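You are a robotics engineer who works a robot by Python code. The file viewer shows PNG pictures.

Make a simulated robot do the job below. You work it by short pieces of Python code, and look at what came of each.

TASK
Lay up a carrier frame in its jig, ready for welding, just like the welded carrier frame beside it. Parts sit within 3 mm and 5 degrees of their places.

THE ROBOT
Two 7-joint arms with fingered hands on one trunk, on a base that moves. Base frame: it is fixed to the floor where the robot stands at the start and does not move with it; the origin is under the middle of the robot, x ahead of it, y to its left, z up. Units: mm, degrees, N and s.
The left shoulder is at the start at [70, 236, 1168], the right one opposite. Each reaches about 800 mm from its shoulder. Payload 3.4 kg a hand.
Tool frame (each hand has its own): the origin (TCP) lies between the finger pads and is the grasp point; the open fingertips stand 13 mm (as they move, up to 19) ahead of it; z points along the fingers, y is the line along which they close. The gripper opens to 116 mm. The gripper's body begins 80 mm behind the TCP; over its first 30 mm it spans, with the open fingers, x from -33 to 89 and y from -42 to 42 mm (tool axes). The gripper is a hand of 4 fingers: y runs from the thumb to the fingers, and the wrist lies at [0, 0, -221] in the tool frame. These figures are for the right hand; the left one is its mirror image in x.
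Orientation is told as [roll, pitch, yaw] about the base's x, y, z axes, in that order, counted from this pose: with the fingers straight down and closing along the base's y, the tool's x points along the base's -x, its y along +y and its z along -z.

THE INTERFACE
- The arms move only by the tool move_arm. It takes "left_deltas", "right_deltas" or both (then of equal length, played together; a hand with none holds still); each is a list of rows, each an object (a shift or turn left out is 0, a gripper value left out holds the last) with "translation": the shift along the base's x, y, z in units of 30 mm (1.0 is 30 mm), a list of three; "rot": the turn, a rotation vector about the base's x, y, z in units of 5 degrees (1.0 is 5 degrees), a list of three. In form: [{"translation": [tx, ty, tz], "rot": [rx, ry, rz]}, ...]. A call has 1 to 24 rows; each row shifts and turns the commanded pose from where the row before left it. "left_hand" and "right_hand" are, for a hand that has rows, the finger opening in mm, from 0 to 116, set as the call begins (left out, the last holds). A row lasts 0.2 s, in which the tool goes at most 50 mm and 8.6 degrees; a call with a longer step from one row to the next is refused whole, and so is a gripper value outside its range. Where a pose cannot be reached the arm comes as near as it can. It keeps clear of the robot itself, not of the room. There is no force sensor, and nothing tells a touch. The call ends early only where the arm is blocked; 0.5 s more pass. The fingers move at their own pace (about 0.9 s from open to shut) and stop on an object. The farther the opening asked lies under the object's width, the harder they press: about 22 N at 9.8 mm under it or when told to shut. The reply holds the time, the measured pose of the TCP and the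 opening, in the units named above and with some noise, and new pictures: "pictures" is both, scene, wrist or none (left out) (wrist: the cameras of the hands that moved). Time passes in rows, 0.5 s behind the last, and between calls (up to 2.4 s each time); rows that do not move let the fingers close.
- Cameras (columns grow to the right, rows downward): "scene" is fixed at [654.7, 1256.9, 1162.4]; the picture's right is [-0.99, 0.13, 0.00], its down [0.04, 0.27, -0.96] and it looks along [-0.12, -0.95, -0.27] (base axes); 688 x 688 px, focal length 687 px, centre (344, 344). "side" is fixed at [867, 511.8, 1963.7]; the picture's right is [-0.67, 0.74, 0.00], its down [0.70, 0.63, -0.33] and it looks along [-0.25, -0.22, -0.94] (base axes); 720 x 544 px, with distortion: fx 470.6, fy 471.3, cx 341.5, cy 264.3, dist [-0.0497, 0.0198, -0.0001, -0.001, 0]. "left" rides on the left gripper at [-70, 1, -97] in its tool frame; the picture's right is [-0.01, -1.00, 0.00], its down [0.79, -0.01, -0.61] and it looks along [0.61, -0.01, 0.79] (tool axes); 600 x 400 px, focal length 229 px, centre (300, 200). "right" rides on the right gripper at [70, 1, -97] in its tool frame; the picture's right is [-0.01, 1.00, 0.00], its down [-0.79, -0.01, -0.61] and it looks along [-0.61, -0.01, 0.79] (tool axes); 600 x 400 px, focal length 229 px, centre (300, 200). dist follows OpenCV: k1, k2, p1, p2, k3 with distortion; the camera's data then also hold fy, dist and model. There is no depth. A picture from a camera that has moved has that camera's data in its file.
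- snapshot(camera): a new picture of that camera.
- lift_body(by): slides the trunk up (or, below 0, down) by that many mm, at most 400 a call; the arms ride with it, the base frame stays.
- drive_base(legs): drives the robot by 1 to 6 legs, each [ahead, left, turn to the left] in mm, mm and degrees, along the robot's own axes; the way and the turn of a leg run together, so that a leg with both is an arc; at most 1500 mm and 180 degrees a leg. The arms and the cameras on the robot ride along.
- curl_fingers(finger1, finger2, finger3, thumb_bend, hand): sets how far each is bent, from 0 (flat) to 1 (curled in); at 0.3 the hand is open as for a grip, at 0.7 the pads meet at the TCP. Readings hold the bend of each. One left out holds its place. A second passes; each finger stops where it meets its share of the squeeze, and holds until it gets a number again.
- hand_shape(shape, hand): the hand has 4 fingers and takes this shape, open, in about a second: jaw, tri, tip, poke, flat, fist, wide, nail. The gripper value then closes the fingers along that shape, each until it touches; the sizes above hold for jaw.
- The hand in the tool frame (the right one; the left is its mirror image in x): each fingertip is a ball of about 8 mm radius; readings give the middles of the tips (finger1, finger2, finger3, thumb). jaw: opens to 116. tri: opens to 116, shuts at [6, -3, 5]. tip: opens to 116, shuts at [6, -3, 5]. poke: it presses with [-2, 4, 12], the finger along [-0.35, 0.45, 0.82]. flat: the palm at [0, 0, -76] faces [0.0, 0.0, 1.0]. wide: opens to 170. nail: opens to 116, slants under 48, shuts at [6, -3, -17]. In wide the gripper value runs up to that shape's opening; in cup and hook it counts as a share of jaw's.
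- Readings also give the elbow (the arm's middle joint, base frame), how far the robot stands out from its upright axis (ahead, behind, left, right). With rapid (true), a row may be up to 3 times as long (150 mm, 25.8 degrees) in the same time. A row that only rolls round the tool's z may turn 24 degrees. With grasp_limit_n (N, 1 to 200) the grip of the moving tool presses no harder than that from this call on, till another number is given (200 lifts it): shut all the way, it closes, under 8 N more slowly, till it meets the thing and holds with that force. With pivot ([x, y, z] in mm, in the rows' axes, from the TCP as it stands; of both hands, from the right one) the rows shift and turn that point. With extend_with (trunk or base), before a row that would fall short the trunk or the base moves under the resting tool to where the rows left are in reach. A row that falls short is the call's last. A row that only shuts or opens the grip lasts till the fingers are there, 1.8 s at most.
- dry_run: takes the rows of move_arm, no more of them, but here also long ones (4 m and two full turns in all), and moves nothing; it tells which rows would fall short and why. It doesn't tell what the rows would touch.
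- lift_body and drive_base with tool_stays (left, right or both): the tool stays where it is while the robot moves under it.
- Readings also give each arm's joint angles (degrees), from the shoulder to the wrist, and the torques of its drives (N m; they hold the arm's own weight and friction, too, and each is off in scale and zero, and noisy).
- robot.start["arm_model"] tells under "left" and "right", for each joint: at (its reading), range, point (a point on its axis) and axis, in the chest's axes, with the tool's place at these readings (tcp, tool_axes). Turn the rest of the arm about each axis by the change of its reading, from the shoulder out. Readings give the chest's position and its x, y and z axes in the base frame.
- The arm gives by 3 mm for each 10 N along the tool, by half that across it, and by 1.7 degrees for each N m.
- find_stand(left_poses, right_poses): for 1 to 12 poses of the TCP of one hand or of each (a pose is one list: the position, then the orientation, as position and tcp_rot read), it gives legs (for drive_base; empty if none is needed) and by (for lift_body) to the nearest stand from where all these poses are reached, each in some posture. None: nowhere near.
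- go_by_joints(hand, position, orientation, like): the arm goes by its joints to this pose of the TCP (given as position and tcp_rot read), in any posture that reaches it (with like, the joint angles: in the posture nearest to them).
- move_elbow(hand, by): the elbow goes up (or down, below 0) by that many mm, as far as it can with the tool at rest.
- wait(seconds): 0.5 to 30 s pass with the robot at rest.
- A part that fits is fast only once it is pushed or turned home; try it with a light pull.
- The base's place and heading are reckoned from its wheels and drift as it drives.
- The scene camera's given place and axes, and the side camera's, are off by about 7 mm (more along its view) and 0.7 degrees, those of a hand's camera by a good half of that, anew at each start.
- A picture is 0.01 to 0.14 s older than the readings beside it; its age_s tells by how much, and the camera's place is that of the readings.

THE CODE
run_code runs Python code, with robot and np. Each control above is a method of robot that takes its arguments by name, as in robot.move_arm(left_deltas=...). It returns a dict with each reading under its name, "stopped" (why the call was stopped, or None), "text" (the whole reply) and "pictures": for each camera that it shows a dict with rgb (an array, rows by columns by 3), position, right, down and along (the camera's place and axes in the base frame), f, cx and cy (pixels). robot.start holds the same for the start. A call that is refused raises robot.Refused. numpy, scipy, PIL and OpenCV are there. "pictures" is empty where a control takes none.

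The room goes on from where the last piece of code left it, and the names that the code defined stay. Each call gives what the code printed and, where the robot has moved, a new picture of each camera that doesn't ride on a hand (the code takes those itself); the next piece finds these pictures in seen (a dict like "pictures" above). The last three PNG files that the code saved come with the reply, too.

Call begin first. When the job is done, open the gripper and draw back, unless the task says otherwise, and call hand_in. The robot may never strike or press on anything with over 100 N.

Request:
begin()

```text
The code runs in /workdir/runs/start0.
time_s: 0.0
left_position: [338.7, 457.2, 1169.2]
left_tcp_rot: [-0.1, 0.0, 0.2]
left_grip_width: 115.8
left_shape: jaw
left_bend: [0.3, 0.3, 0.3, 0.3]
left_fingertips: [[-18.5, 65.8, 5.0], [18.9, 66.0, 5.4], [19.2, -66.6, 4.9], [-18.9, -65.5, 4.4]]
left_joint angles: [22.6, 112.2, 2.2, 101.2, -63.2, 109.9, -78.0]
left_joint torques: [4.57, 7.9, 5.74, -1.79, -0.01, 0.02, -0.05]
left_elbow: [56.6, 489.7, 1277.4]
right_position: [347.0, 31.7, 1103.3]
right_tcp_rot: [-0.1, 0.1, 0.0]
right_grip_width: 116.1
right_shape: jaw
right_bend: [0.3, 0.3, 0.3, 0.3]
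right_fingertips: [[19.0, 66.3, 5.3], [-19.4, 65.4, 5.4], [-19.0, -65.9, 5.3], [18.5, -66.3, 5.5]]
right_joint angles: [92.4, 7.2, -64.1, 100.7, 97.7, -115.2, 5.8]
right_joint torques: [11.33, 0.52, 5.41, -0.08, 0.07, -0.15, -0.01]
right_elbow: [344.5, -246.5, 1187.3]
trunk travel left (down, up): [-675.0, 265.0]
robot x, y, heading: [1.7, -3.4, 0.0]
stands out: [435.0, 263.0, 558.0, 305.0]
chest position: [1.9, 1.8, 1168.3]
chest axes: [[1.0, 0.0, -0.002], [0.0, 1.0, -0.0017], [0.002, 0.0017, 1.0]]
at 0 s; pictures: scene, side
```

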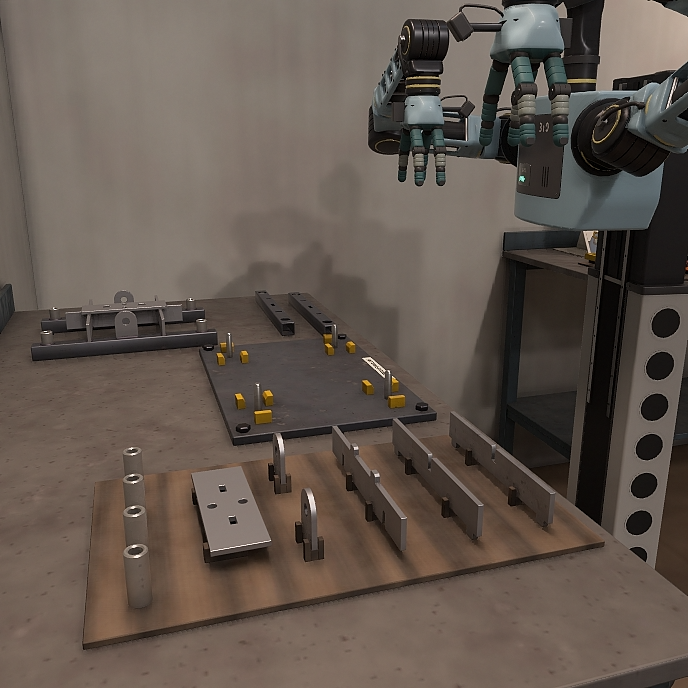

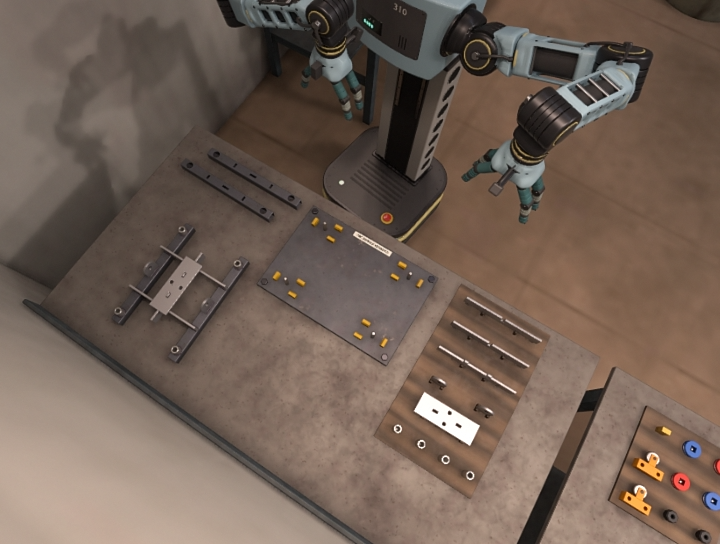

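```python
import cv2, json
from PIL import Image
print(robot.start.keys())
print(robot.start['arm_model'])
for k,p in robot.start['pictures'].items():
    print(k,{a:b for a,b in p.items() if a!='rgb'})
def save(p,name,box=None,s=1):
    im=p['rgb'] if isinstance(p,dict) else p
    im=np.asarray(im)
    if box: im=im[box[1]:box[3],box[0]:box[2]]
    if s!=1: im=cv2.resize(im,None,fx=s,fy=s,interpolation=cv2.INTER_CUBIC)
    Image.fromarray(im).save(name)
P=robot.start['pictures']
save(P['scene'],'a.png',(0,260,344,400),4)
save(P['scene'],'b.png',(60,380,620,660),2.5)
save(P['side'],'c.png',(90,130,330,380),4)
```

```text
dict_keys(['stopped', 'text', 'time_s', 'left_position', 'left_tcp_rot', 'left_grip_width', 'left_shape', 'left_bend', 'left_fingertips', 'left_joint angles', 'left_joint torques', 'left_elbow', 'right_position', 'right_tcp_rot', 'right_grip_width', 'right_shape', 'right_bend', 'right_fingertips', 'right_joint angles', 'right_joint torques', 'right_elbow', 'trunk travel left (down, up)', 'robot x, y, heading', 'stands out', 'chest position', 'chest axes', 'pictures', 'arm_model'])
{'left': {'at': [22.63, 112.19, 2.17, 101.21, -63.24, 109.86, -78.0], 'range': [[-66.0, 170.0], [-23.0, 147.0], [-147.0, 147.0], [2.0, 144.0], [-164.0, 164.0], [-115.0, 115.0], [-172.0, 172.0]], 'point': [[67.6, 167.2, 0.5], [67.6, 234.1, 0.6], [55.6, 310.1, 29.3], [53.7, 486.8, 108.3], [143.9, 493.8, 153.7], [333.6, 453.7, 224.5], [333.8, 453.7, 169.5]], 'axis': [[0.0, -1.0, -0.0017], [0.9222, -0.0006, 0.3867], [0.146, -0.9254, -0.3498], [0.3927, 0.3787, -0.8381], [-0.9191, 0.1946, -0.3427], [0.2065, 0.9784, 0.0017], [-0.0035, -0.001, 1.0]], 'slides': [False, False, False, False, False, False, False], 'tcp': [334.4, 453.9, 3.1], 'tool_axes': [[-1.0, -0.0014, -0.0035], [-0.0014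, 1.0, 0.001], [0.0035, 0.001, -1.0]]}, 'right': {'at': [92.38, 7.24, -64.07, 100.74, 97.73, -115.2, 5.76], 'range': [[-66.0, 170.0], [-23.0, 147.0], [-147.0, 147.0], [2.0, 144.0], [-164.0, 164.0], [-115.0, 115.0], [-172.0, 172.0]], 'point': [[67.6, -171.1, -0.1], [67.6, -238.0, -0.2], [148.9, -248.4, 3.4], [341.4, -247.0, 24.3], [360.8, -158.4, 69.4], [341.8, 27.2, 157.6], [342.0, 27.3, 102.6]], 'axis': [[0.0, -1.0, -0.0017], [0.0436, 0.0017, -0.999], [0.9911, -0.1261, 0.0431], [-0.0943, -0.4353, 0.8953], [-0.0921, 0.8993, 0.4275], [0.9949, 0.1004, 0.0033], [0.0031, 0.0023, -1.0]], 'slides': [False, False, False, False, False, False, False], 'tcp': [342.5, 27.7, -63.8], 'tool_axes': [[-1.0, 0.0001, -0.0031], [0.0001, 1.0, 0.0023], [0.0031, 0.0023, -1.0]]}}
scene {'position': array([ 654.7, 1256.9, 1162.4]), 'right': array([-0.9916,  0.1297,  0.    ]), 'down': array([ 0.0354,  0.2709, -0.9619]), 'along': array([-0.1248, -0.9538, -0.2732]), 'f': 687.3, 'cx': 344.0, 'cy': 344.0, 'age_s': 0.086}
right {'position': array([ 278.6,   31.5, 1200. ]), 'right': array([ 1.11e-02,  1.00e+00, -7.00e-04]), 'down': array([ 0.7953, -0.0084,  0.6061]), 'along': array([ 0.6061, -0.0073, -0.7954]), 'f': 229.2, 'cx': 300.0, 'cy': 200.0, 'age_s': 0.028}
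left {'position': array([ 409.1,  458.8, 1265.1]), 'right': array([ 0.0105, -0.9999,  0.0035]), 'down': array([-0.7944, -0.0062,  0.6073]), 'along': array([-0.6073, -0.0091, -0.7944]), 'f': 229.2, 'cx': 300.0, 'cy': 200.0, 'age_s': 0.022}
side {'position': array([ 867. ,  511.8, 1963.7]), 'right': array([-0.6688,  0.7434,  0.    ]), 'down': array([ 0.7008,  0.6305, -0.3336]), 'along': array([-0.248 , -0.2231, -0.9427]), 'f': 470.6, 'cx': 341.5, 'cy': 264.3, 'fy': 471.3, 'dist': array([-0.0497,  0.0198, -0.0001, -0.001 ,  0.    ]), 'model': 'radial', 'age_s': 0.092}
at 0 s; pictures: a.png, b.png, c.png
```

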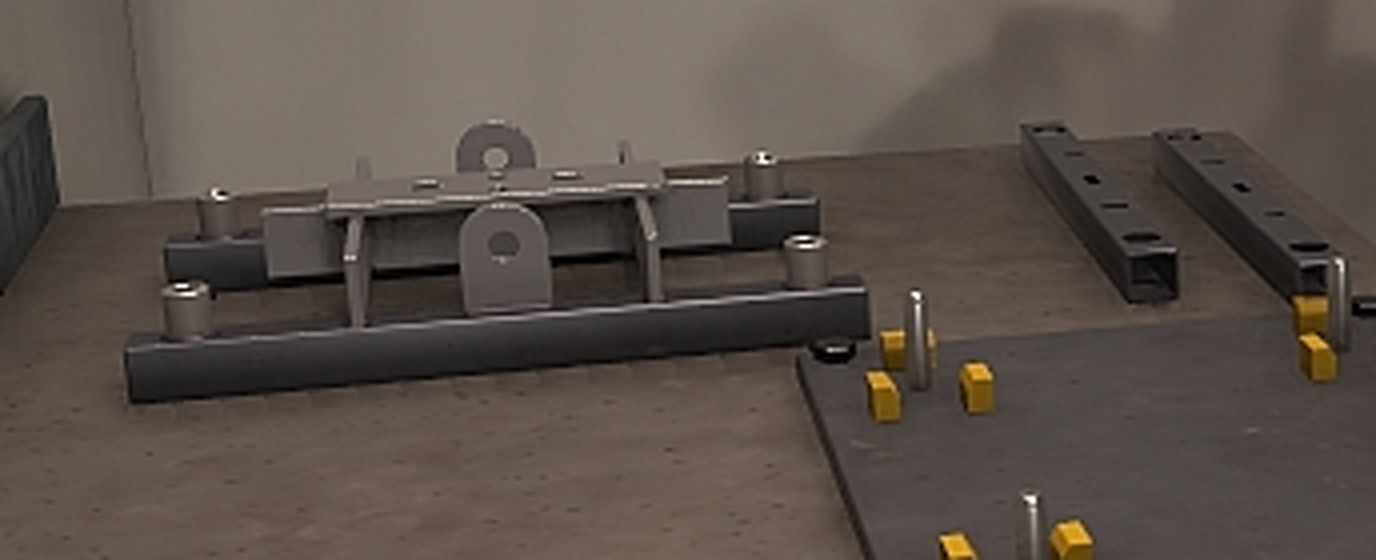

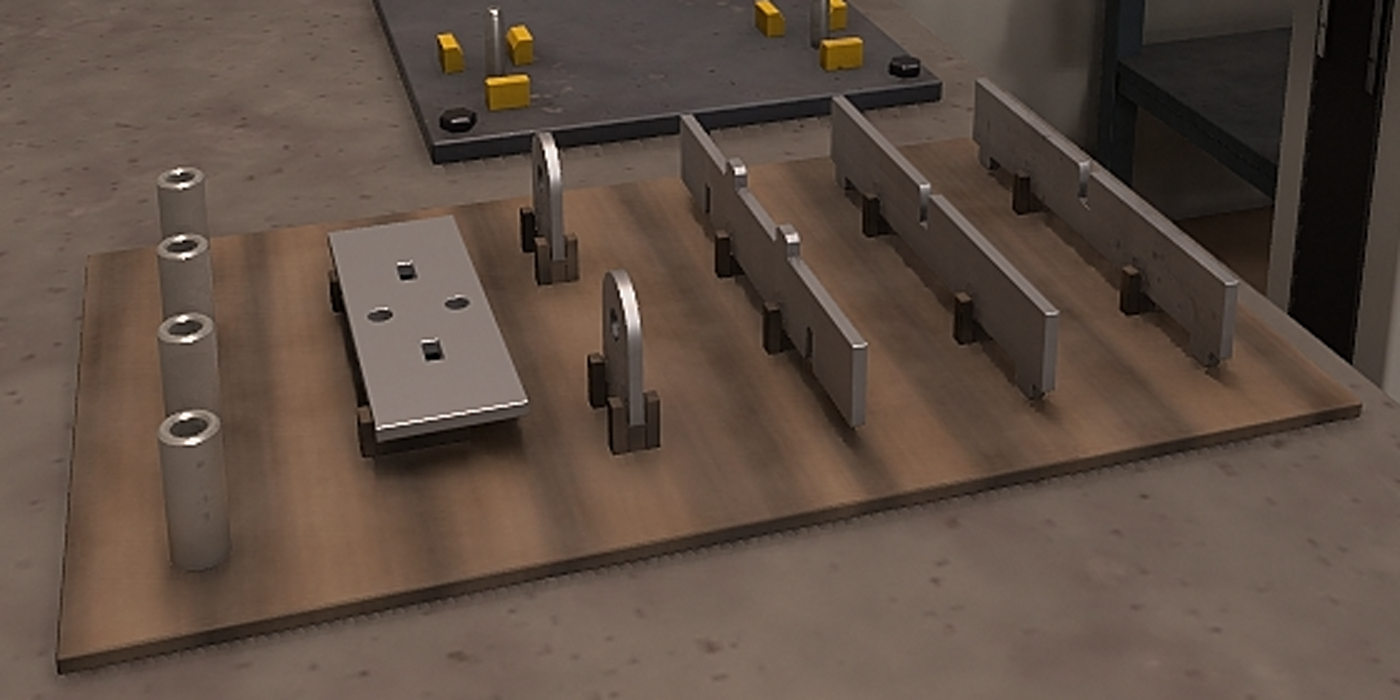

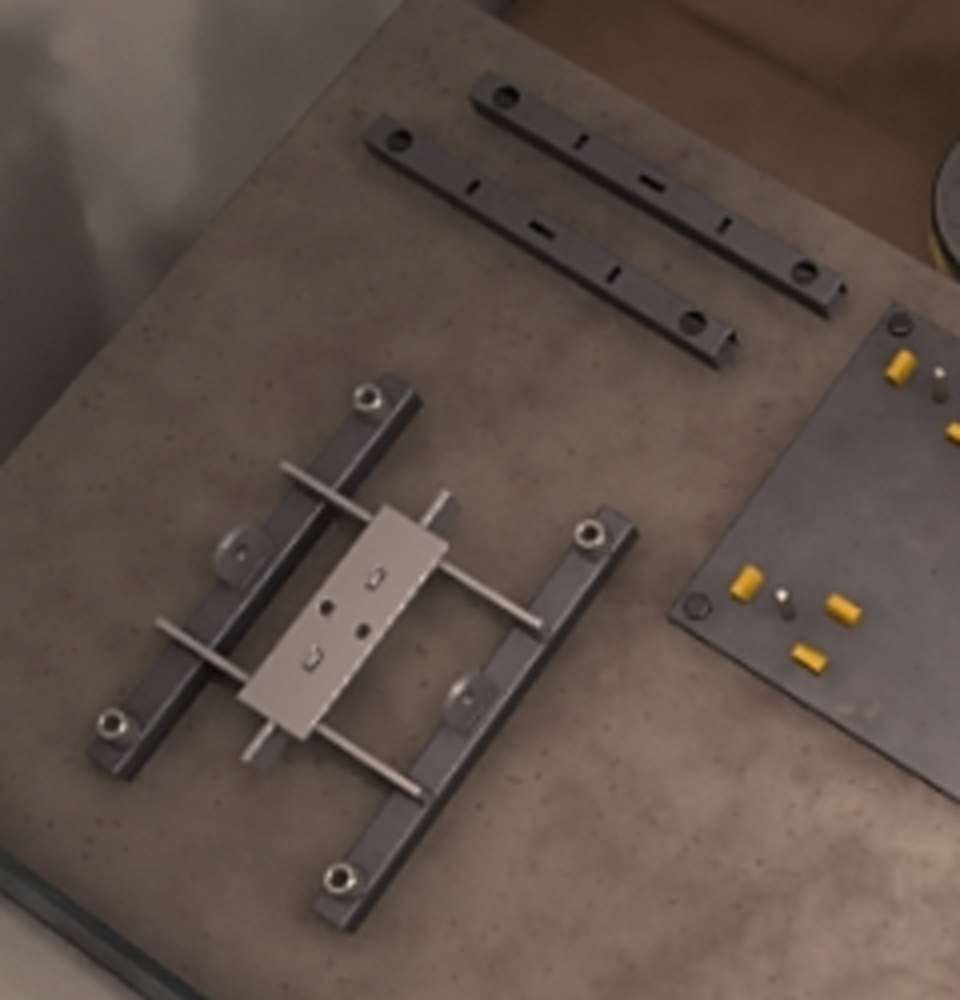

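```python
save(P['side'],'a.png',(245,190,455,380),5)
save(P['side'],'b.png',(365,270,565,510),4.5)
Image.fromarray(np.vstack([P['left']['rgb'],P['right']['rgb']])).resize((900,1200)).save('c.png')
```

```text
at 0 s; pictures: a.png, b.png, c.png
```

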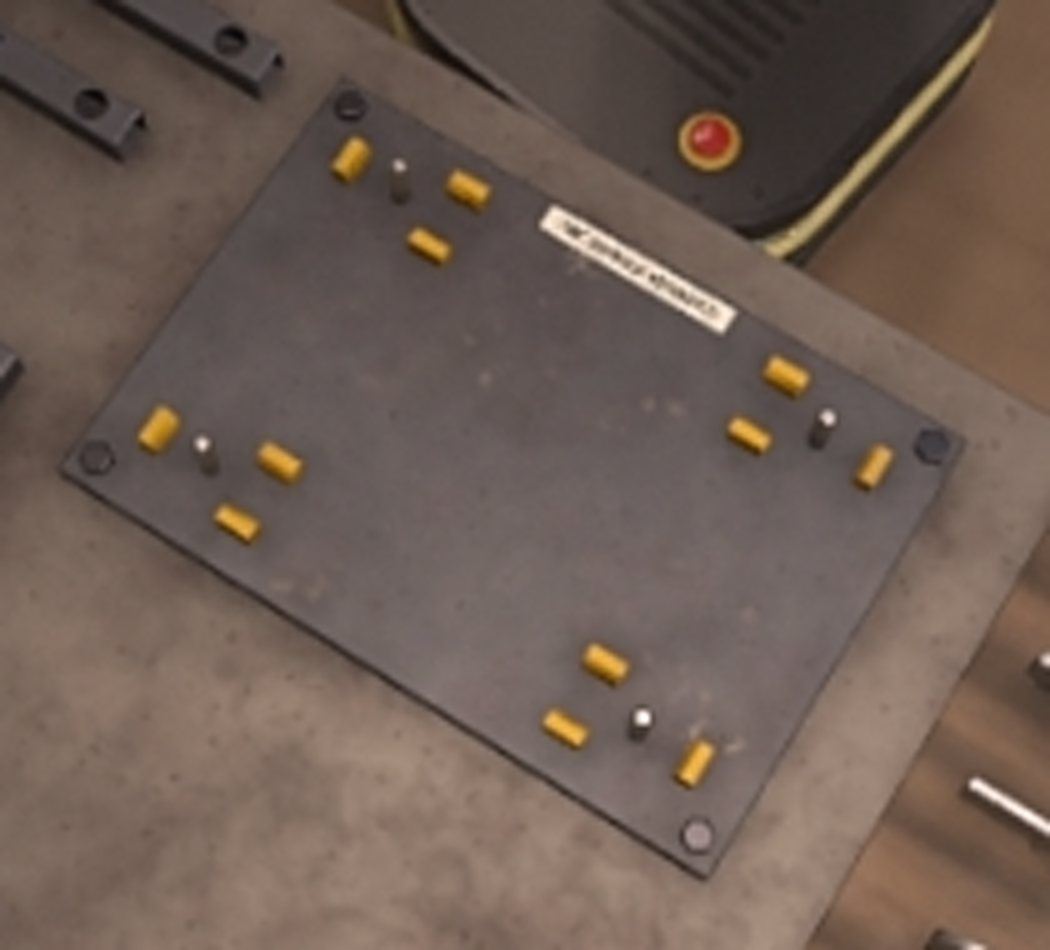

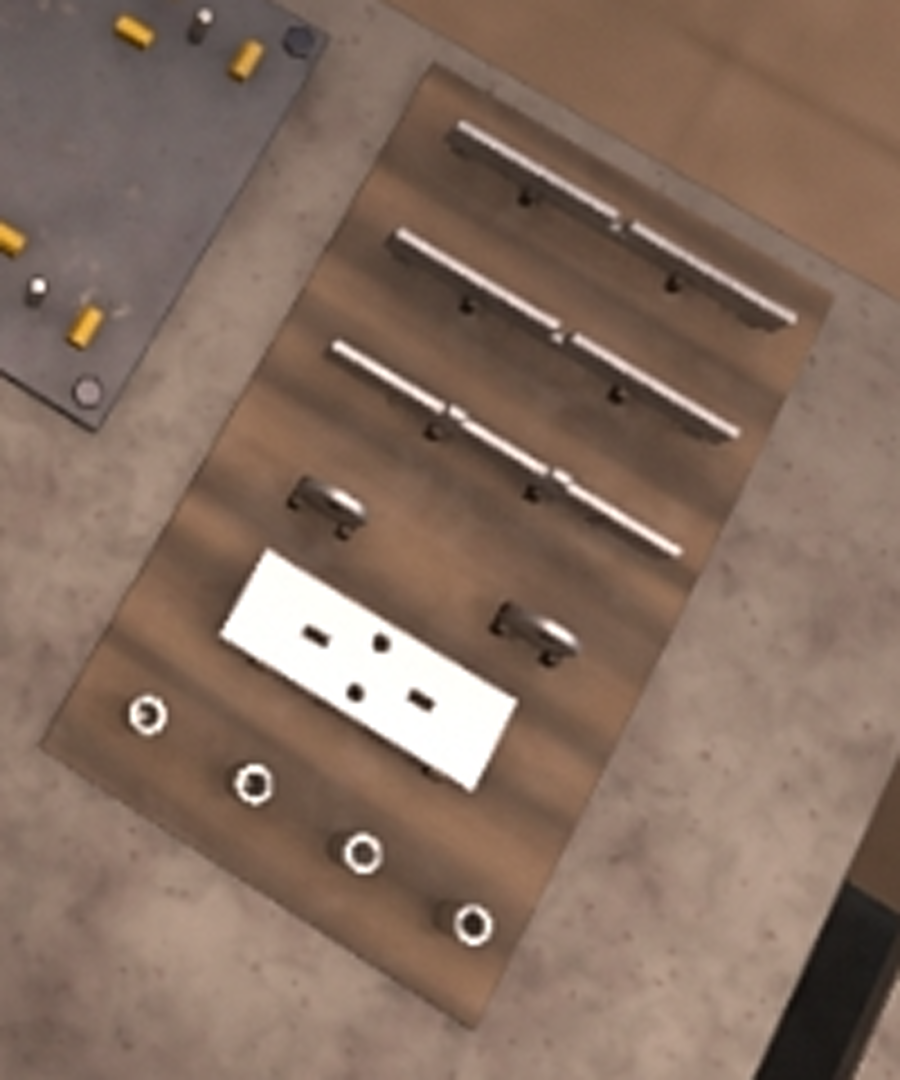

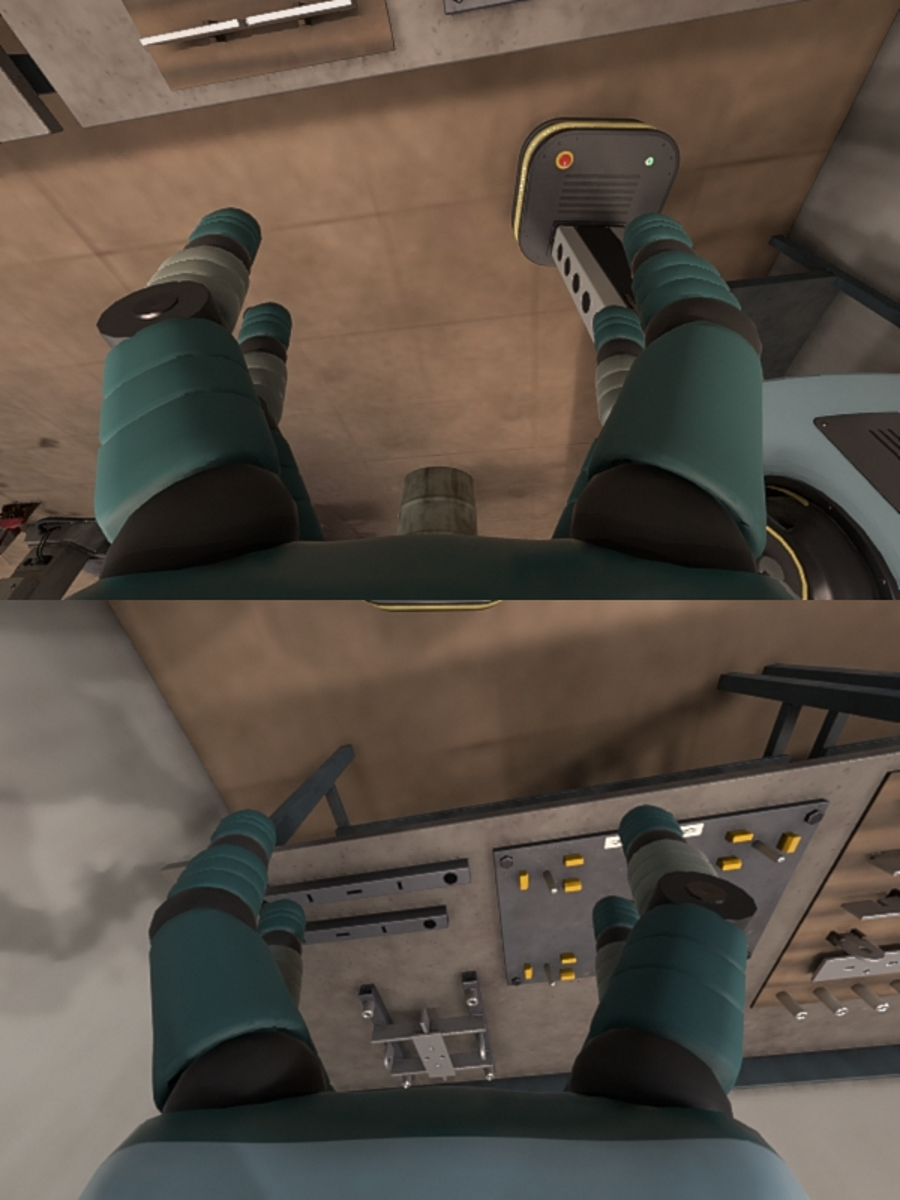

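```python
from scipy.spatial.transform import Rotation as Rot
from scipy.optimize import least_squares
np.set_printoptions(precision=1,suppress=True,linewidth=150)
def camR(c):
    R=np.array([c['right'],c['down'],c['along']],float)
    U,S,Vt=np.linalg.svd(R); return U@Vt
def Kmat(c): return np.array([[c['f'],0,c['cx']],[0,c.get('fy',c['f']),c['cy']],[0,0,1.]])
def ray(c,uv):
    if 'dist' in c and c['dist'] is not None:
        x,y=cv2.undistortPoints(np.array([[uv]],float),Kmat(c),np.array(c['dist'],float))[0,0]
    else: x,y=(uv[0]-c['cx'])/c['f'],(uv[1]-c['cy'])/c['f']
    d=camR(c).T@np.array([x,y,1.]); return np.array(c['position'],float),d/np.linalg.norm(d)
def proj(c,X):
    X=np.atleast_2d(np.array(X,float)); q=(X-c['position'])@camR(c).T
    x=q[:,0]/q[:,2]; y=q[:,1]/q[:,2]
    if 'dist' in c and c['dist'] is not None:
        k1,k2,p1,p2,k3=c['dist']; r2=x*x+y*y; f=1+k1*r2+k2*r2*r2+k3*r2**3
        x,y=x*f+2*p1*x*y+p2*(r2+2*x*x), y*f+p1*(r2+2*y*y)+2*p2*x*y
    return np.c_[c['f']*x+c['cx'],c.get('fy',c['f'])*y+c['cy']]
def onz(c,uv,z):
    o,d=ray(c,uv); return o+d*(z-o[2])/d[2]
def tri(obs):
    A=np.zeros((3,3));b=np.zeros(3)
    for c,uv in obs:
        o,d=ray(c,uv);M=np.eye(3)-np.outer(d,d);A+=M;b+=M@o
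    X=np.linalg.solve(A,b)
    return X,[float(np.round(np.linalg.norm(proj(c,X)[0]-uv),1)) for c,uv in obs]
S,D=P['scene'],P['side']
sa=lambda x,y:(x/4,260+y/4)
sb=lambda x,y:(60+x/2.5,380+y/2.5)
da=lambda x,y:(245+x/5,190+y/5)
db=lambda x,y:(365+x/4.5,270+y/4.5)
dc=lambda x,y:(90+x/4,130+y/4)
pts={'pin far right':(sa(916,294),da(202,443)),'pin near right':(sa(1338,260),da(399,166)),'pin far left':(sb(494,12),da(643,718)),
'pin near left':((388,371),da(828,418)),
'jig corner FL':(sb(433,148),da(706,876)),'jig corner NL':(sb(941,84),da(964,440)),
'sl1':(sb(181,178),db(148,715)),'sl2':(sb(183,246),db(254,783)),'sl3':(sb(186,327),db(363,853)),'sl4':(sb(190,427),db(473,924)),
'deck a':(sb(329,234),db(220,635)),'deck b':(sb(453,216),db(268,549)),'deck c':(sb(527,401),db(517,701)),'deck d':(sb(377,429),db(474,791)),
'c1 a':(sb(980,80),db(459,125)),'c1 b':(sb(1232,281),db(795,320)),'c2 a':(sb(838,97),db(398,232)),'c2 b':(sb(1052,312),db(738,434)),'sp a':(sb(687,115),db(333,344)),'sp b':(sb(859,345),db(681,552)),
'tray FL':(sb(57,660),db(474,1027)),'tray NL':(sb(1360,405),db(833,296)),
'ref s1':(sa(186,290),dc(340,878)),'ref s2':(sa(805,242),dc(590,533)),'ref s3':(sa(216,194),dc(112,723)),'ref s4':(sa(763,158),dc(368,398)),
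'railA h':(sa(1142,237),dc(693,323)),'railB h':(sa(1309,246),dc(805,272)),'railA h2':(sa(1047,129),dc(399,140)),'railB h2':(sa(1180,136),dc(506,97))}
for k,(a,b) in pts.items(): print(k,*tri([(S,a),(D,b)]))
```

```text
pin far right [699.4 178.3 877.8] [0.0, 0.0]
pin near right [526.9 150.1 878.7] [0.6, 0.4]
pin far left [657.  424.4 874. ] [0.5, 0.3]
pin near left [484.1 395.7 875.4] [1.2, 0.7]
jig corner FL [687.1 493.  831.1] [0.2, 0.1]
jig corner NL [431.2 450.1 832.7] [1.9, 1.0]
sl1 [782.3 602.9 871.5] [0.2, 0.1]
sl2 [772.2 661.8 870.6] [0.4, 0.2]
sl3 [761.9 721.5 870. ] [0.4, 0.1]
sl4 [751.6 781.1 868.7] [0.2, 0.1]
deck a [725.9 607.5 845.4] [0.2, 0.1]
deck b [676.4 599.  846.1] [0.5, 0.2]
deck c [650.2 740.4 844.2] [0.9, 0.3]
deck d [699.2 750.1 843.9] [0.4, 0.2]
c1 a [436.9 536.  868.7] [2.3, 1.1]
c1 b [401.8 733.1 867.1] [3.6, 1.4]
c2 a [505.7 547.  868.4] [2.0, 0.9]
c2 b [471.  744.1 866.1] [3.0, 1.1]
sp a [575.4 557.7 868.1] [1.8, 0.9]
sp b [540.4 755.8 865.8] [1.7, 0.6]
tray FL [784.9 822.  822. ] [1.8, 0.6]
tray NL [358.2 750.3 824.2] [4.1, 1.5]
ref s1 [997.2 106.1 870.9] [1.4, 0.9]
ref s2 [750.3  61.2 872.3] [0.5, 0.4]
ref s3 [1028.8  -64.5  873.7] [1.6, 1.2]
ref s4 [ 782.2 -108.6  874.6] [0.5, 0.4]
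railA h [601.3  -1.6 854.2] [0.2, 0.1]
railB h [525.6  27.1 854.5] [0.3, 0.2]
railA h2 [ 640.3 -246.4  857.7] [0.5, 0.4]
railB h2 [ 568.7 -216.6  858. ] [0.5, 0.4]
at 0 s; pictures: none, as the robot has not moved
```

```python
def ony(c,uv,y):
    o,d=ray(c,uv); return o+d*(y-o[1])/d[1]
for uv in [(570,500),(590,300),(600,240),(517,200),(530,228),(640,300)]:
    print(uv,ony(S,uv,0),ony(S,uv,60),ony(S,uv,-60))
th=np.radians(9.7)
U=np.array([np.cos(th),np.sin(th),0]);V=np.array([-np.sin(th),np.cos(th),0]);Z=np.array([0,0,1.])
RT=np.c_[U,V,Z]
def T(X): return np.array(X,float)@RT
def W(X): return np.array(X,float)@RT.T
for uv in [(195,125),(600,358),(420,255),(25,300),(335,540)]: print('edge',T(onz(D,uv,822)))
for k,(a,b) in pts.items(): print(k,T(tri([(S,a),(D,b)])[0]))
for uv in [(324,180),(400,238),(446,180),(360,132),(387,217)]: print('base',onz(D,uv,200),onz(D,uv,120))
```

```text
(570, 500) [ -0.3   0.  435.3] [ 31.  60. 470.] [-31.6 -60.  400.6]
(590, 300) [ -0.4   0.  874.8] [ 30.9  60.  888.5] [-31.6 -60.  861. ]
(600, 240) [ -8.6   0.  992.9] [  23.1   60.  1001. ] [-40.2 -60.  984.8]
(517, 200) [ 164.     0.  1070.3] [ 187.4   60.  1074.7] [ 140.6  -60.  1065.9]
(530, 228) [ 134.6    0.  1017.9] [ 159.4   60.  1024.8] [ 109.8  -60.  1011. ]
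(640, 300) [-106.2    0.   871.8] [-69.8  60.  885.7] [-142.5  -60.   857.9]
edge [ 464.3 -444.7  822. ]
edge [466.9 806.  822. ]
edge [468.8 301.3 822. ]
edge [1111.6 -487.8  822. ]
edge [1139.7  467.8  822. ]
pin far right [719.5  57.9 877.8]
pin near right [544.7  59.2 878.7]
pin far left [719.2 307.7 874. ]
pin near left [543.9 308.5 875.4]
jig corner FL [760.3 370.2 831.1]
jig corner NL [500.8 371.  832.7]
sl1 [872.7 462.5 871.5]
sl2 [872.7 522.2 870.6]
sl3 [872.6 582.8 870. ]
sl4 [872.5 643.3 868.7]
deck a [817.9 476.5 845.4]
deck b [767.6 476.4 846.1]
deck c [765.6 620.3 844.2]
deck d [815.5 621.6 843.9]
c1 a [521.  454.7 868.7]
c1 b [519.5 654.9 867.1]
c2 a [590.6 453.9 868.4]
c2 b [589.7 654.1 866.1]
sp a [661.1 452.8 868.1]
sp b [660.  654.  865.8]
tray FL [912.2 678.  822. ]
tray NL [479.5 679.2 824.2]
ref s1 [1000.8  -63.4  870.9]
ref s2 [749.9 -66.1 872.3]
ref s3 [1003.2 -236.9  873.7]
ref s4 [ 752.7 -238.8  874.6]
railA h [ 592.4 -102.9  854.2]
railB h [522.7 -61.9 854.5]
railA h2 [ 589.6 -350.7  857.7]
railB h2 [ 524.1 -309.3  858. ]
base [ 170.5 -214.7  200. ] [ 138.9 -247.7  120. ]
base [160.  195.3 200. ] [128. 181. 120.]
base [-178.2  171.1  200. ] [-225.6  155.7  120. ]
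base [-113.8 -260.   200. ] [-158.3 -295.   120. ]
base [123.7  95.7 200. ] [ 90.   76.8 120. ]
at 0 s; pictures: none, as the robot has not moved
```

```python
AM=robot.start['arm_model']
R0=np.diag([-1.,1,-1])
def rpy2R(r): return Rot.from_euler('xyz',r,degrees=True).as_matrix()@R0
def R2rpy(R): return Rot.from_matrix(R@R0.T).as_euler('xyz',degrees=True)
def fk(h,q,full=False):
    m=AM[h];R=np.eye(3);t=np.zeros(3);ps=[]
    for i in range(7):
        a=np.array(m['axis'][i]);a=a/np.linalg.norm(a);p=np.array(m['point'][i])
        ps.append(R@p+t)
        Ri=Rot.from_rotvec(a*np.radians(q[i]-m['at'][i])).as_matrix()
        t=R@(p-Ri@p)+t;R=R@Ri
    out=(R@np.array(m['tcp'])+t,R@np.array(m['tool_axes']).T)
    return out+(ps,) if full else out
def ik(h,p,R,q0):
    rg=np.array(AM[h]['range'],float);mid=rg.mean(1);hw=(rg[:,1]-rg[:,0])/2
    def f(q):
        a,b=fk(h,q)
        return np.r_[a-p,Rot.from_matrix(b@R.T).as_rotvec()*300,2*((q-mid)/hw)**4]
    s=least_squares(f,np.clip(q0,rg[:,0]+1,rg[:,1]-1),bounds=(rg[:,0],rg[:,1]),max_nfev=60)
    return s.x,np.linalg.norm(s.fun[:6]),np.min(np.minimum(s.x-rg[:,0],rg[:,1]-s.x))
import time
def test(h,stand,cz,poses):
    for name,p,yaw in poses:
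        q,e,m=ik(h,np.array(p)-[stand[0],stand[1],cz],rpy2R([0,0,yaw]),AM[h]['at'])
        print(h,name,yaw,'err %.1f margin %.0f'%(e,m),q.round(0),'elbow',(fk(h,q,True)[2][3]+[stand[0],stand[1],cz]).round(0))
t0=time.time()
LP=[('c1',[521,555,860]),('sp',[661,555,860]),('sl4',[873,643,860]),('sl1',[873,462,860]),('pinNR',[545,58,880]),('pinFR',[719,58,880]),('pinNL',[545,308,880]),('crossR',[632,120,890]),('mid',[632,183,900])]
for yaw in (-90,0,90):
    test('left',(270,220),1168,[(n,p,yaw) for n,p in LP])
print(time.time()-t0)
```

```text
left c1 -90 err 6.4 margin 0 [ -49.   59.   33.  144. -117.   95. -148.] elbow [ 256.  696. 1066.]
left sp -90 err 0.0 margin 27 [  70.   80.  -85.  117. -100.   79. -141.] elbow [ 411.  718. 1145.]
left sl4 -90 err 25.6 margin 0 [  82.   44.  -94.   50.  -90.   77. -172.] elbow [ 552.  624. 1139.]
left sl1 -90 err 55.9 margin 0 [ -66.  147.   37.   79.  -59.   54. -152.] elbow [ 565.  588. 1246.]
left pinNR -90 err 202.9 margin 0 [-66. 147.  66. 136. -85.  50. -81.] elbow [ 565.  581. 1258.]
left pinFR -90 err 220.7 margin 0 [-66. 147.  63. 119. -81.  48. -99.] elbow [ 565.  582. 1256.]
left pinNL -90 err 8.3 margin 0 [-66. 147.  55. 139. -92.  60. -80.] elbow [ 565.  583. 1253.]
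left crossR -90 err 153.3 margin 0 [-66. 147.  64. 127. -82.  53. -92.] elbow [ 565.  581. 1257.]
left mid -90 err 100.7 margin 0 [-66. 147.  63. 126. -82.  58. -93.] elbow [ 565.  581. 1257.]
left c1 0 err 6.5 margin 0 [ 10. 115. -42. 144. -99.  53. -44.] elbow [ 342.  711. 1267.]
left sp 0 err 0.0 margin 25 [-41. 120.  14. 117. -81.  53. -51.] elbow [ 452.  687. 1260.]
left sl4 0 err 0.0 margin 25 [ 80.  34. -89.  27. -90.  81. -96.] elbow [ 578.  581. 1129.]
left sl1 0 err 56.0 margin 0 [-66. 147.  37.  79. -59.  54. -62.] elbow [ 565.  588. 1246.]
left pinNR 0 err 202.9 margin 0 [-66. 147.  66. 136. -85.  50.   9.] elbow [ 565.  581. 1258.]
left pinFR 0 err 220.7 margin 0 [-66. 147.  63. 119. -81.  48.  -9.] elbow [ 565.  582. 1256.]
left pinNL 0 err 8.4 margin 0 [-66. 147.  55. 139. -92.  60.  10.] elbow [ 565.  583. 1253.]
left crossR 0 err 153.4 margin 0 [-66. 147.  64. 127. -82.  53.  -2.] elbow [ 565.  581. 1257.]
left mid 0 err 100.8 margin 0 [-66. 147.  63. 126. -82.  58.  -3.] elbow [ 565.  581. 1257.]
left c1 90 err 6.4 margin 0 [ 10. 114. -42. 144. -99.  53.  46.] elbow [ 342.  711. 1267.]
left sp 90 err 0.0 margin 25 [-41. 120.  14. 117. -81.  53.  39.] elbow [ 452.  687. 1260.]
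left sl4 90 err 0.0 margin 25 [ 81.  34. -90.  27. -89.  81.  -6.] elbow [ 578.  581. 1129.]
left sl1 90 err 56.0 margin 0 [-66. 147.  37.  79. -59.  54.  28.] elbow [ 565.  588. 1246.]
left pinNR 90 err 202.9 margin 0 [-66. 147.  66. 136. -85.  50.  99.] elbow [ 565.  581. 1258.]
left pinFR 90 err 220.7 margin 0 [-66. 147.  63. 119. -81.  48.  81.] elbow [ 565.  582. 1256.]
left pinNL 90 err 8.4 margin 0 [-66. 147.  55. 139. -92.  60. 100.] elbow [ 565.  583. 1253.]
left crossR 90 err 153.4 margin 0 [-66. 147.  64. 127. -82.  53.  88.] elbow [ 565.  581. 1257.]
left mid 90 err 100.8 margin 0 [-66. 147.  63. 126. -82.  58.  87.] elbow [ 565.  581. 1257.]
2.1429076194763184
at 0 s; pictures: none, as the robot has not moved
```

```python
seeds={'left':[[70,40,-80,90,-90,80,0],[50,60,-60,100,-90,80,0],[90,10,-70,90,-90,90,0]],'right':[[70,40,-80,90,90,-80,0],[92,7,-64,100,97,-110,0]]}
def bik(h,p,R):
    r=[ik(h,p,R,s) for s in seeds[h]]
    r.sort(key=lambda a:(round(a[1],0),-a[2])); return r[0]
def test(h,stand,cz,poses):
    for name,p,yaw in poses:
        q,e,m=bik(h,np.array(p)-[stand[0],stand[1],cz],rpy2R([0,0,yaw]))
        print(h,name,yaw,'err %.1f margin %.0f'%(e,m),q.round(0),'elbow',(fk(h,q,True)[2][3]+[stand[0],stand[1],cz]).round(0))
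RP=[('rA',[591,-227,850]),('rB',[523,-185,850]),('near',[545,183,860]),('far',[719,183,860]),('pinNR',[545,58,880]),('pinFR',[719,58,880])]
for st,cz in [((260,150),1168),((260,150),1250)]:
    print(st,cz)
    test('left',st,cz,[(n,p,90) for n,p in LP])
    test('right',st,cz,[(n,p,-90) for n,p in RP])
    test('right',st,cz,[(n,p,90) for n,p in RP[:3]])
```

```text
(260, 150) 1168
left c1 90 err 0.0 margin 8 [ 37. 115. -67. 136. -95.  57.  27.] elbow [ 282.  643. 1249.]
left sp 90 err 0.0 margin 36 [ 61.  84. -75. 108. -97.  78.  25.] elbow [ 380.  653. 1149.]
left sl4 90 err 24.3 margin 9 [ 80.  31. -87.  11. -90.  79. -20.] elbow [ 573.  501. 1128.]
left sl1 90 err 0.0 margin 35 [ 82.  31. -93.  43. -89.  80.  13.] elbow [ 575.  499. 1133.]
left pinNR 90 err 0.0 margin 22 [  90.   -1. -102.  105.  -93.   79.  106.] elbow [ 601.  351. 1163.]
left pinFR 90 err 0.0 margin 18 [ 86.  -5. -98.  67. -90.  81.  72.] elbow [ 597.  334. 1147.]
left pinNL 90 err 0.1 margin 1 [  84.   59. -101.  143. -105.   83.   85.] elbow [ 490.  605. 1146.]
left crossR 90 err 0.0 margin 36 [  93.   13. -103.  102.  -90.   78.   89.] elbow [ 601.  416. 1177.]
left mid 90 err 0.0 margin 31 [  95.   26. -103.  113.  -90.   78.   87.] elbow [ 586.  478. 1184.]
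right rA -90 err 0.0 margin 18 [ 10.  98. -34. 126.  83. -67.  35.] elbow [ 347. -361. 1195.]
right rB -90 err 0.1 margin 1 [ 22. 106. -52. 143.  76. -61.  47.] elbow [ 323. -357. 1224.]
right near -90 err 0.0 margin 29 [  86.   10. -103.  115.   81.  -79.  106.] elbow [ 601. -110. 1145.]
right far -90 err 0.0 margin 30 [ 84.   7. -98.  78.  86. -80.  72.] elbow [ 600.  -93. 1134.]
right pinNR -90 err 0.0 margin 8 [  88.   40. -103.  136.   79.  -81.   97.] elbow [ 555. -242. 1154.]
right pinFR -90 err 0.0 margin 35 [ 88.  31. -99.  98.  87. -80.  67.] elbow [ 576. -206. 1153.]
right rA 90 err 0.0 margin 18 [  14.   98.  -37.  126.   82.  -67. -146.] elbow [ 345. -361. 1192.]
right rB 90 err 0.1 margin 1 [  24.  106.  -54.  143.   75.  -62. -133.] elbow [ 322. -358. 1222.]
right near 90 err 0.0 margin 29 [  87.   10. -104.  115.   81.  -78.  -74.] elbow [ 601. -110. 1147.]
(260, 150) 1250
left c1 90 err 0.0 margin 17 [   6.  106.  -52.  127. -107.   44.   36.] elbow [ 340.  653. 1306.]
left sp 90 err 0.0 margin 43 [  51.   78.  -76.  101. -103.   68.   25.] elbow [ 397.  646. 1203.]
left sl4 90 err 38.5 margin 9 [ 71.  30. -80.  11. -93.  70. -20.] elbow [ 566.  498. 1174.]
left sl1 90 err 0.0 margin 22 [ 72.  20. -87.  24. -93.  73.   4.] elbow [ 582.  453. 1170.]
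left pinNR 90 err 0.0 margin 22 [  73.   -1. -104.   99. -109.   79.  103.] elbow [ 587.  353. 1166.]
left pinFR 90 err 0.0 margin 16 [  73.   -7.  -97.   59. -102.   78.   68.] elbow [ 584.  322. 1171.]
left pinNL 90 err 0.0 margin 9 [  65.   57.  -99.  135. -122.   79.   83.] elbow [ 483.  598. 1173.]
left crossR 90 err 0.0 margin 35 [  78.   12. -103.   97. -103.   76.   88.] elbow [ 594.  412. 1190.]
left mid 90 err 0.0 margin 36 [  80.   25. -103.  108. -104.   77.   86.] elbow [ 582.  474. 1198.]
right rA -90 err 0.0 margin 26 [ 23.  86. -56. 118.  70. -63.  35.] elbow [ 359. -359. 1218.]
right rB -90 err 0.0 margin 11 [  9.  93. -53. 133.  59. -58.  51.] elbow [ 346. -362. 1245.]
right near -90 err 0.0 margin 34 [  68.   11. -103.  108.   64.  -81.  101.] elbow [ 579. -114. 1141.]
right far -90 err 0.0 margin 28 [ 69.   5. -94.  70.  72. -78.  68.] elbow [ 585.  -81. 1152.]
right pinNR -90 err 0.0 margin 15 [  68.   40. -101.  129.   60.  -82.   93.] elbow [ 537. -241. 1159.]
right pinFR -90 err 0.0 margin 37 [ 73.  29. -95.  92.  75. -78.  65.] elbow [ 569. -197. 1174.]
right rA 90 err 0.0 margin 26 [  37.   87.  -71.  118.   70.  -62. -144.] elbow [ 361. -360. 1221.]
right rB 90 err 0.0 margin 11 [  -5.   94.  -39.  133.   60.  -57. -129.] elbow [ 350. -362. 1249.]
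right near 90 err 0.0 margin 34 [  69.   11. -104.  108.   64.  -80.  -78.] elbow [ 581. -113. 1145.]
at 0 s; pictures: none, as the robot has not moved
```

```python
def st(r):
    for k in ['stopped','time_s','left_position','left_tcp_rot','left_grip_width','left_joint angles','right_position','right_tcp_rot','right_grip_width','right_joint angles','robot x, y, heading','chest position']:
        if k in r: print(k,r[k])
r=robot.drive_base(legs=[[0,0,9.7],[200,180,0]])
print(r['text'])
p=robot.snapshot(camera='right');print(p.keys())
save(p['pictures']['right'],'a.png',s=1.5)
```

```text
time_s: 3.3
left_position: [423.4, 721.6, 1167.9]
left_tcp_rot: [-0.1, 0.1, 9.8]
left_grip_width: 115.8
left_shape: jaw
left_bend: [0.3, 0.3, 0.3, 0.3]
left_fingertips: [[-18.5, 65.8, 5.0], [18.9, 66.0, 5.4], [19.2, -66.6, 4.9], [-18.9, -65.5, 4.4]]
left_joint angles: [22.6, 112.2, 2.2, 101.2, -63.2, 109.9, -78.0]
left_joint torques: [4.19, 8.06, 5.85, -2.03, -0.08, -0.07, -0.09]
left_elbow: [140.8, 705.1, 1277.0]
right_position: [500.8, 302.1, 1102.2]
right_tcp_rot: [0.0, 0.1, 9.5]
right_grip_width: 116.1
right_shape: jaw
right_bend: [0.3, 0.3, 0.3, 0.3]
right_fingertips: [[19.0, 66.3, 5.3], [-19.4, 65.4, 5.4], [-19.0, -65.9, 5.3], [18.5, -66.3, 5.5]]
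right_joint angles: [92.4, 7.3, -64.1, 100.8, 97.8, -115.3, 5.8]
right_joint torques: [10.95, 0.23, 5.25, -0.45, -0.05, -0.12, -0.04]
right_elbow: [544.6, 27.5, 1191.8]
trunk travel left (down, up): [-675.0, 265.0]
robot x, y, heading: [164.5, 213.5, 9.6]
stands out: [434.0, 263.0, 557.0, 306.0]
chest position: [167.1, 216.2, 1168.4]
chest axes: [[0.986, 0.1667, -0.0015], [-0.1667, 0.986, -0.0013], [0.0013, 0.0015, 1.0]]
dict_keys(['stopped', 'text', 'taken', 'pictures'])
at 3 s; pictures: scene, side, a.png
```

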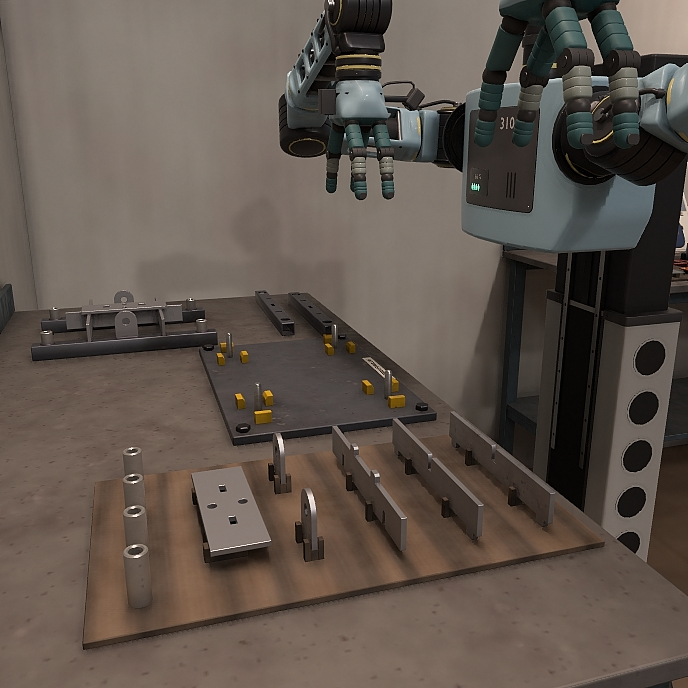

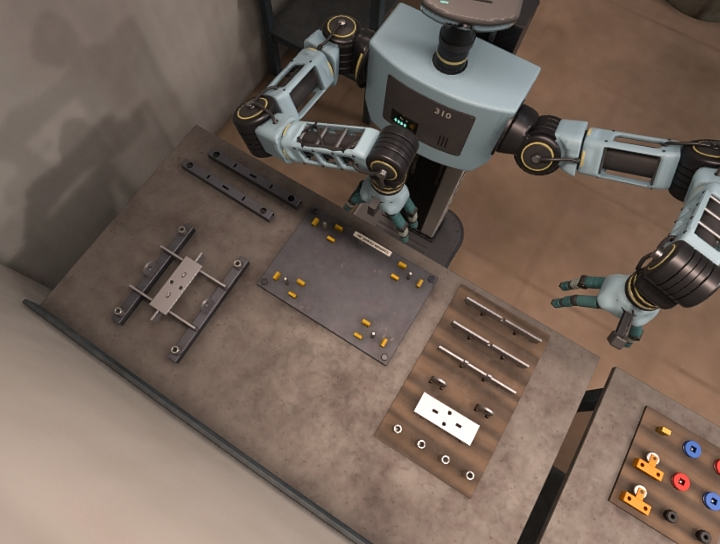

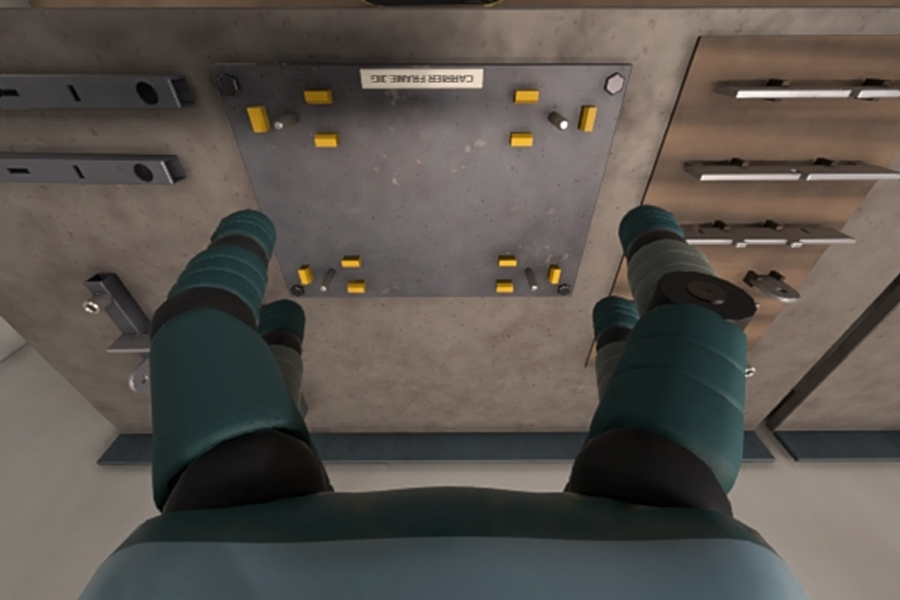

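```python
r=robot.drive_base(legs=[[60,0,0]]); st(r)
rs=[];cs=[]
t0=time.time()
for i in range(8):
    r=robot.wait(seconds=0.5); rs.append(r['left_position']+r['left_tcp_rot']+r['right_position']+r['right_tcp_rot']) if isinstance(r['left_position'],list) else rs.append(np.r_[r['left_position'],r['left_tcp_rot'],r['right_position'],r['right_tcp_rot']])
    c=robot.snapshot(camera='right')['pictures']['right']; cs.append(np.r_[c['position'],1000*c['right'],1000*c['along']])
print(time.time()-t0)
print(np.array(rs));print(np.array(cs))
print(robot.snapshot(camera='right')['text'])
```

```text
stopped None
time_s 5.1
left_position [481.2, 730.7, 1169.4]
left_tcp_rot [-0.1, 0.0, 9.7]
left_grip_width 115.8
left_joint angles [22.7, 112.2, 2.1, 101.2, -63.2, 109.9, -78.0]
right_position [560.0, 313.4, 1103.6]
right_tcp_rot [0.0, 0.0, 9.4]
right_grip_width 116.1
right_joint angles [92.4, 7.3, -64.1, 100.8, 97.8, -115.3, 5.8]
robot x, y, heading [222.9, 221.7, 9.4]
chest position [226.1, 225.9, 1168.9]
8.467293739318848
[[ 482.7  731.5 1169.    -0.1    0.1    9.7  561.1  312.7 1103.9    0.     0.1    9.4]
 [ 483.1  731.5 1168.9   -0.1    0.1    9.7  561.5  312.8 1103.8    0.     0.1    9.4]
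 [ 483.1  731.5 1168.8   -0.1    0.1    9.7  561.5  312.8 1103.8    0.     0.1    9.4]
 [ 483.1  731.5 1168.9   -0.1    0.1    9.7  561.5  312.8 1103.8    0.     0.1    9.4]
 [ 483.1  731.5 1168.9   -0.1    0.1    9.7  561.5  312.8 1103.8    0.     0.1    9.4]
 [ 483.1  731.5 1168.9   -0.1    0.1    9.7  561.5  312.8 1103.8    0.     0.1    9.4]
 [ 483.1  731.5 1168.9   -0.1    0.1    9.7  561.5  312.8 1103.8    0.     0.1    9.4]
 [ 483.1  731.5 1168.9   -0.1    0.1    9.7  561.5  312.8 1103.8    0.     0.1    9.4]]
[[ 493.6  300.8 1200.8 -156.   987.8   -1.6  597.6   93.1 -796.3]
 [ 494.   300.8 1200.7 -156.   987.8   -1.6  597.4   93.  -796.5]
 [ 494.   300.8 1200.6 -156.1  987.8   -1.7  597.4   93.  -796.5]
 [ 494.   300.8 1200.7 -156.1  987.8   -1.7  597.4   93.1 -796.5]
 [ 494.   300.8 1200.7 -156.1  987.8   -1.6  597.4   93.1 -796.5]
 [ 494.   300.8 1200.7 -156.1  987.8   -1.6  597.4   93.1 -796.5]
 [ 494.   300.8 1200.7 -156.1  987.8   -1.7  597.4   93.1 -796.5]
 [ 494.   300.8 1200.7 -156.1  987.8   -1.6  597.4   93.1 -796.5]]
taken
at 9 s; pictures: scene, side
```

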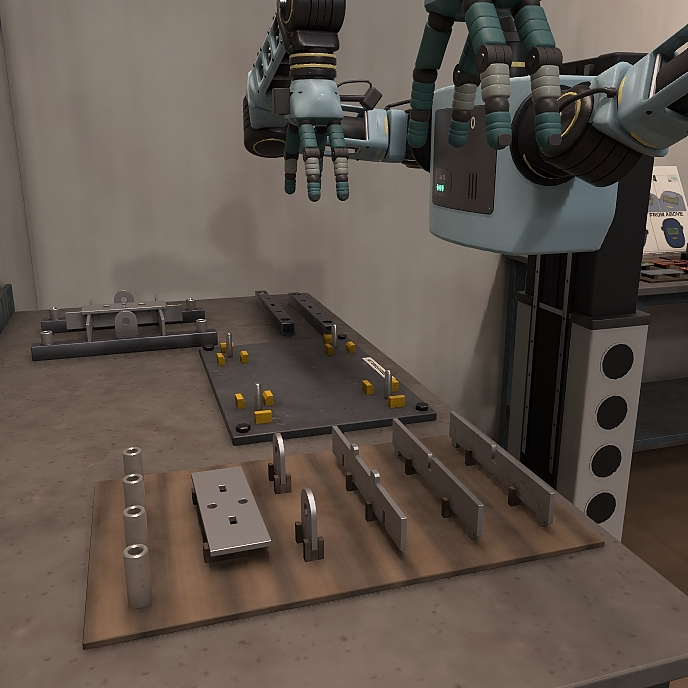

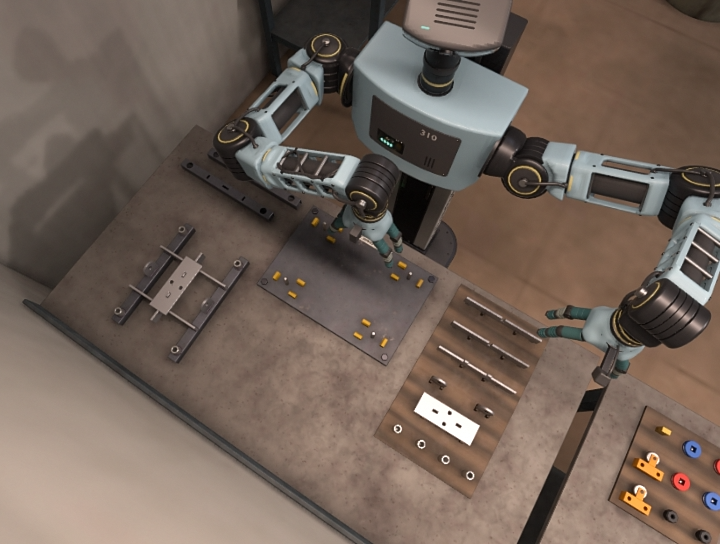

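```python
last=r
def upd(r):
    global last; last=r; return r
def pose(h,r=None):
    r=r or last
    return T(r[h+'_position']), RT.T@rpy2R(r[h+'_tcp_rot'])
def ori(yaw,pitch=0,roll=0):
    # yaw about z in table axes; pitch about the tool's y, roll about the tool's x
    return rpy2R([0,0,yaw])@Rot.from_euler('y',pitch,degrees=True).as_matrix()@Rot.from_euler('x',roll,degrees=True).as_matrix()
cmd={h:pose(h) for h in ('left','right')}
def mkrows(p0,R0_,p1,R1,step,rstep,n=None):
    dp=W(np.array(p1,float)-p0); rv=np.degrees(W(Rot.from_matrix(R1@R0_.T).as_rotvec()))
    if n is None: n=max(1,int(np.ceil(np.linalg.norm(dp)/step)),int(np.ceil(np.linalg.norm(rv)/rstep)))
    return [{'translation':(dp/n/30).tolist(),'rot':(rv/n/5).tolist()} for _ in range(n)]
def show(h):
    p,R=pose(h); e=p-cmd[h][0]; er=np.degrees(Rot.from_matrix(R@cmd[h][1].T).as_rotvec())
    print(h,'p',p,'rpy',R2rpy(R),'err',e,er,'grip',last[h+'_grip_width'],'q',np.round(last[h+'_joint angles']).astype(int).tolist(),'stop',last['stopped'])
def go(h,p=None,R=None,step=30,rstep=7,grip=None,quiet=False,hold=0,**kw):
    p0,R0_=cmd[h]
    p=p0 if p is None else np.array(p,float); R=R0_ if R is None else R
    rows=mkrows(p0,R0_,p,R,step,rstep)+[{'translation':[0,0,0]}]*hold
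    while rows:
        a={h+'_deltas':rows[:24]}; rows=rows[24:]
        if grip is not None: a[h+'_hand']=float(grip)
        r=upd(robot.move_arm(**a,**kw))
        if r['stopped']:
            print('STOPPED',r['stopped']); cmd[h]=pose(h); show(h); raise RuntimeError('stopped')
    cmd[h]=(p,R)
    if not quiet: show(h)
    return r
def dry(h,p,R):
    rows=mkrows(*cmd[h],p,R,60,15); return robot.dry_run(**{h+'_deltas':rows})['text']
def toT(c):
    c=dict(c)
    for k in ('position','right','down','along'): c[k]=T(c[k])
    return c
shots=[]
def snap(cam):
    c=toT(robot.snapshot(camera=cam)['pictures'][cam]); c['cam']=cam
    if cam in ('left','right'): c['tcp']=pose(cam); c['q']=last[cam+'_joint angles']
    c['all']={k:v for k,v in last.items() if k not in('pictures','text')}
    c['id']=len(shots); shots.append(c); return c
def wait(s=0.5): return upd(robot.wait(seconds=s))
show('left');show('right')
print(dry('right',[700,-150,1030],ori(0)))
print(dry('left',[600,450,1050],ori(90)))
```

```text
left p [ 599.4  639.6 1168.9] rpy [-0.1  0.1  0. ] err [0. 0. 0.] [0. 0. 0.] grip 115.8 q [23, 112, 2, 101, -63, 110, -78] stop None
right p [ 606.2  213.7 1103.8] rpy [ 0.   0.1 -0.3] err [0. 0. 0.] [0. 0. 0.] grip 116.1 q [92, 7, -64, 101, 98, -115, 6] stop None
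every row is in reach
right fingertips at the last pose, as now bent (base frame): [[684.0, 30.0, 1025.0], [722.0, 36.0, 1025.0], [744.0, -94.0, 1025.0], [707.0, -100.0, 1025.0]]
every row is in reach
left fingertips at the last pose, as now bent (base frame): [[446.0, 552.0, 1045.0], [452.0, 514.0, 1045.0], [582.0, 536.0, 1045.0], [576.0, 574.0, 1045.0]]
at 9 s; pictures: scene, side
```

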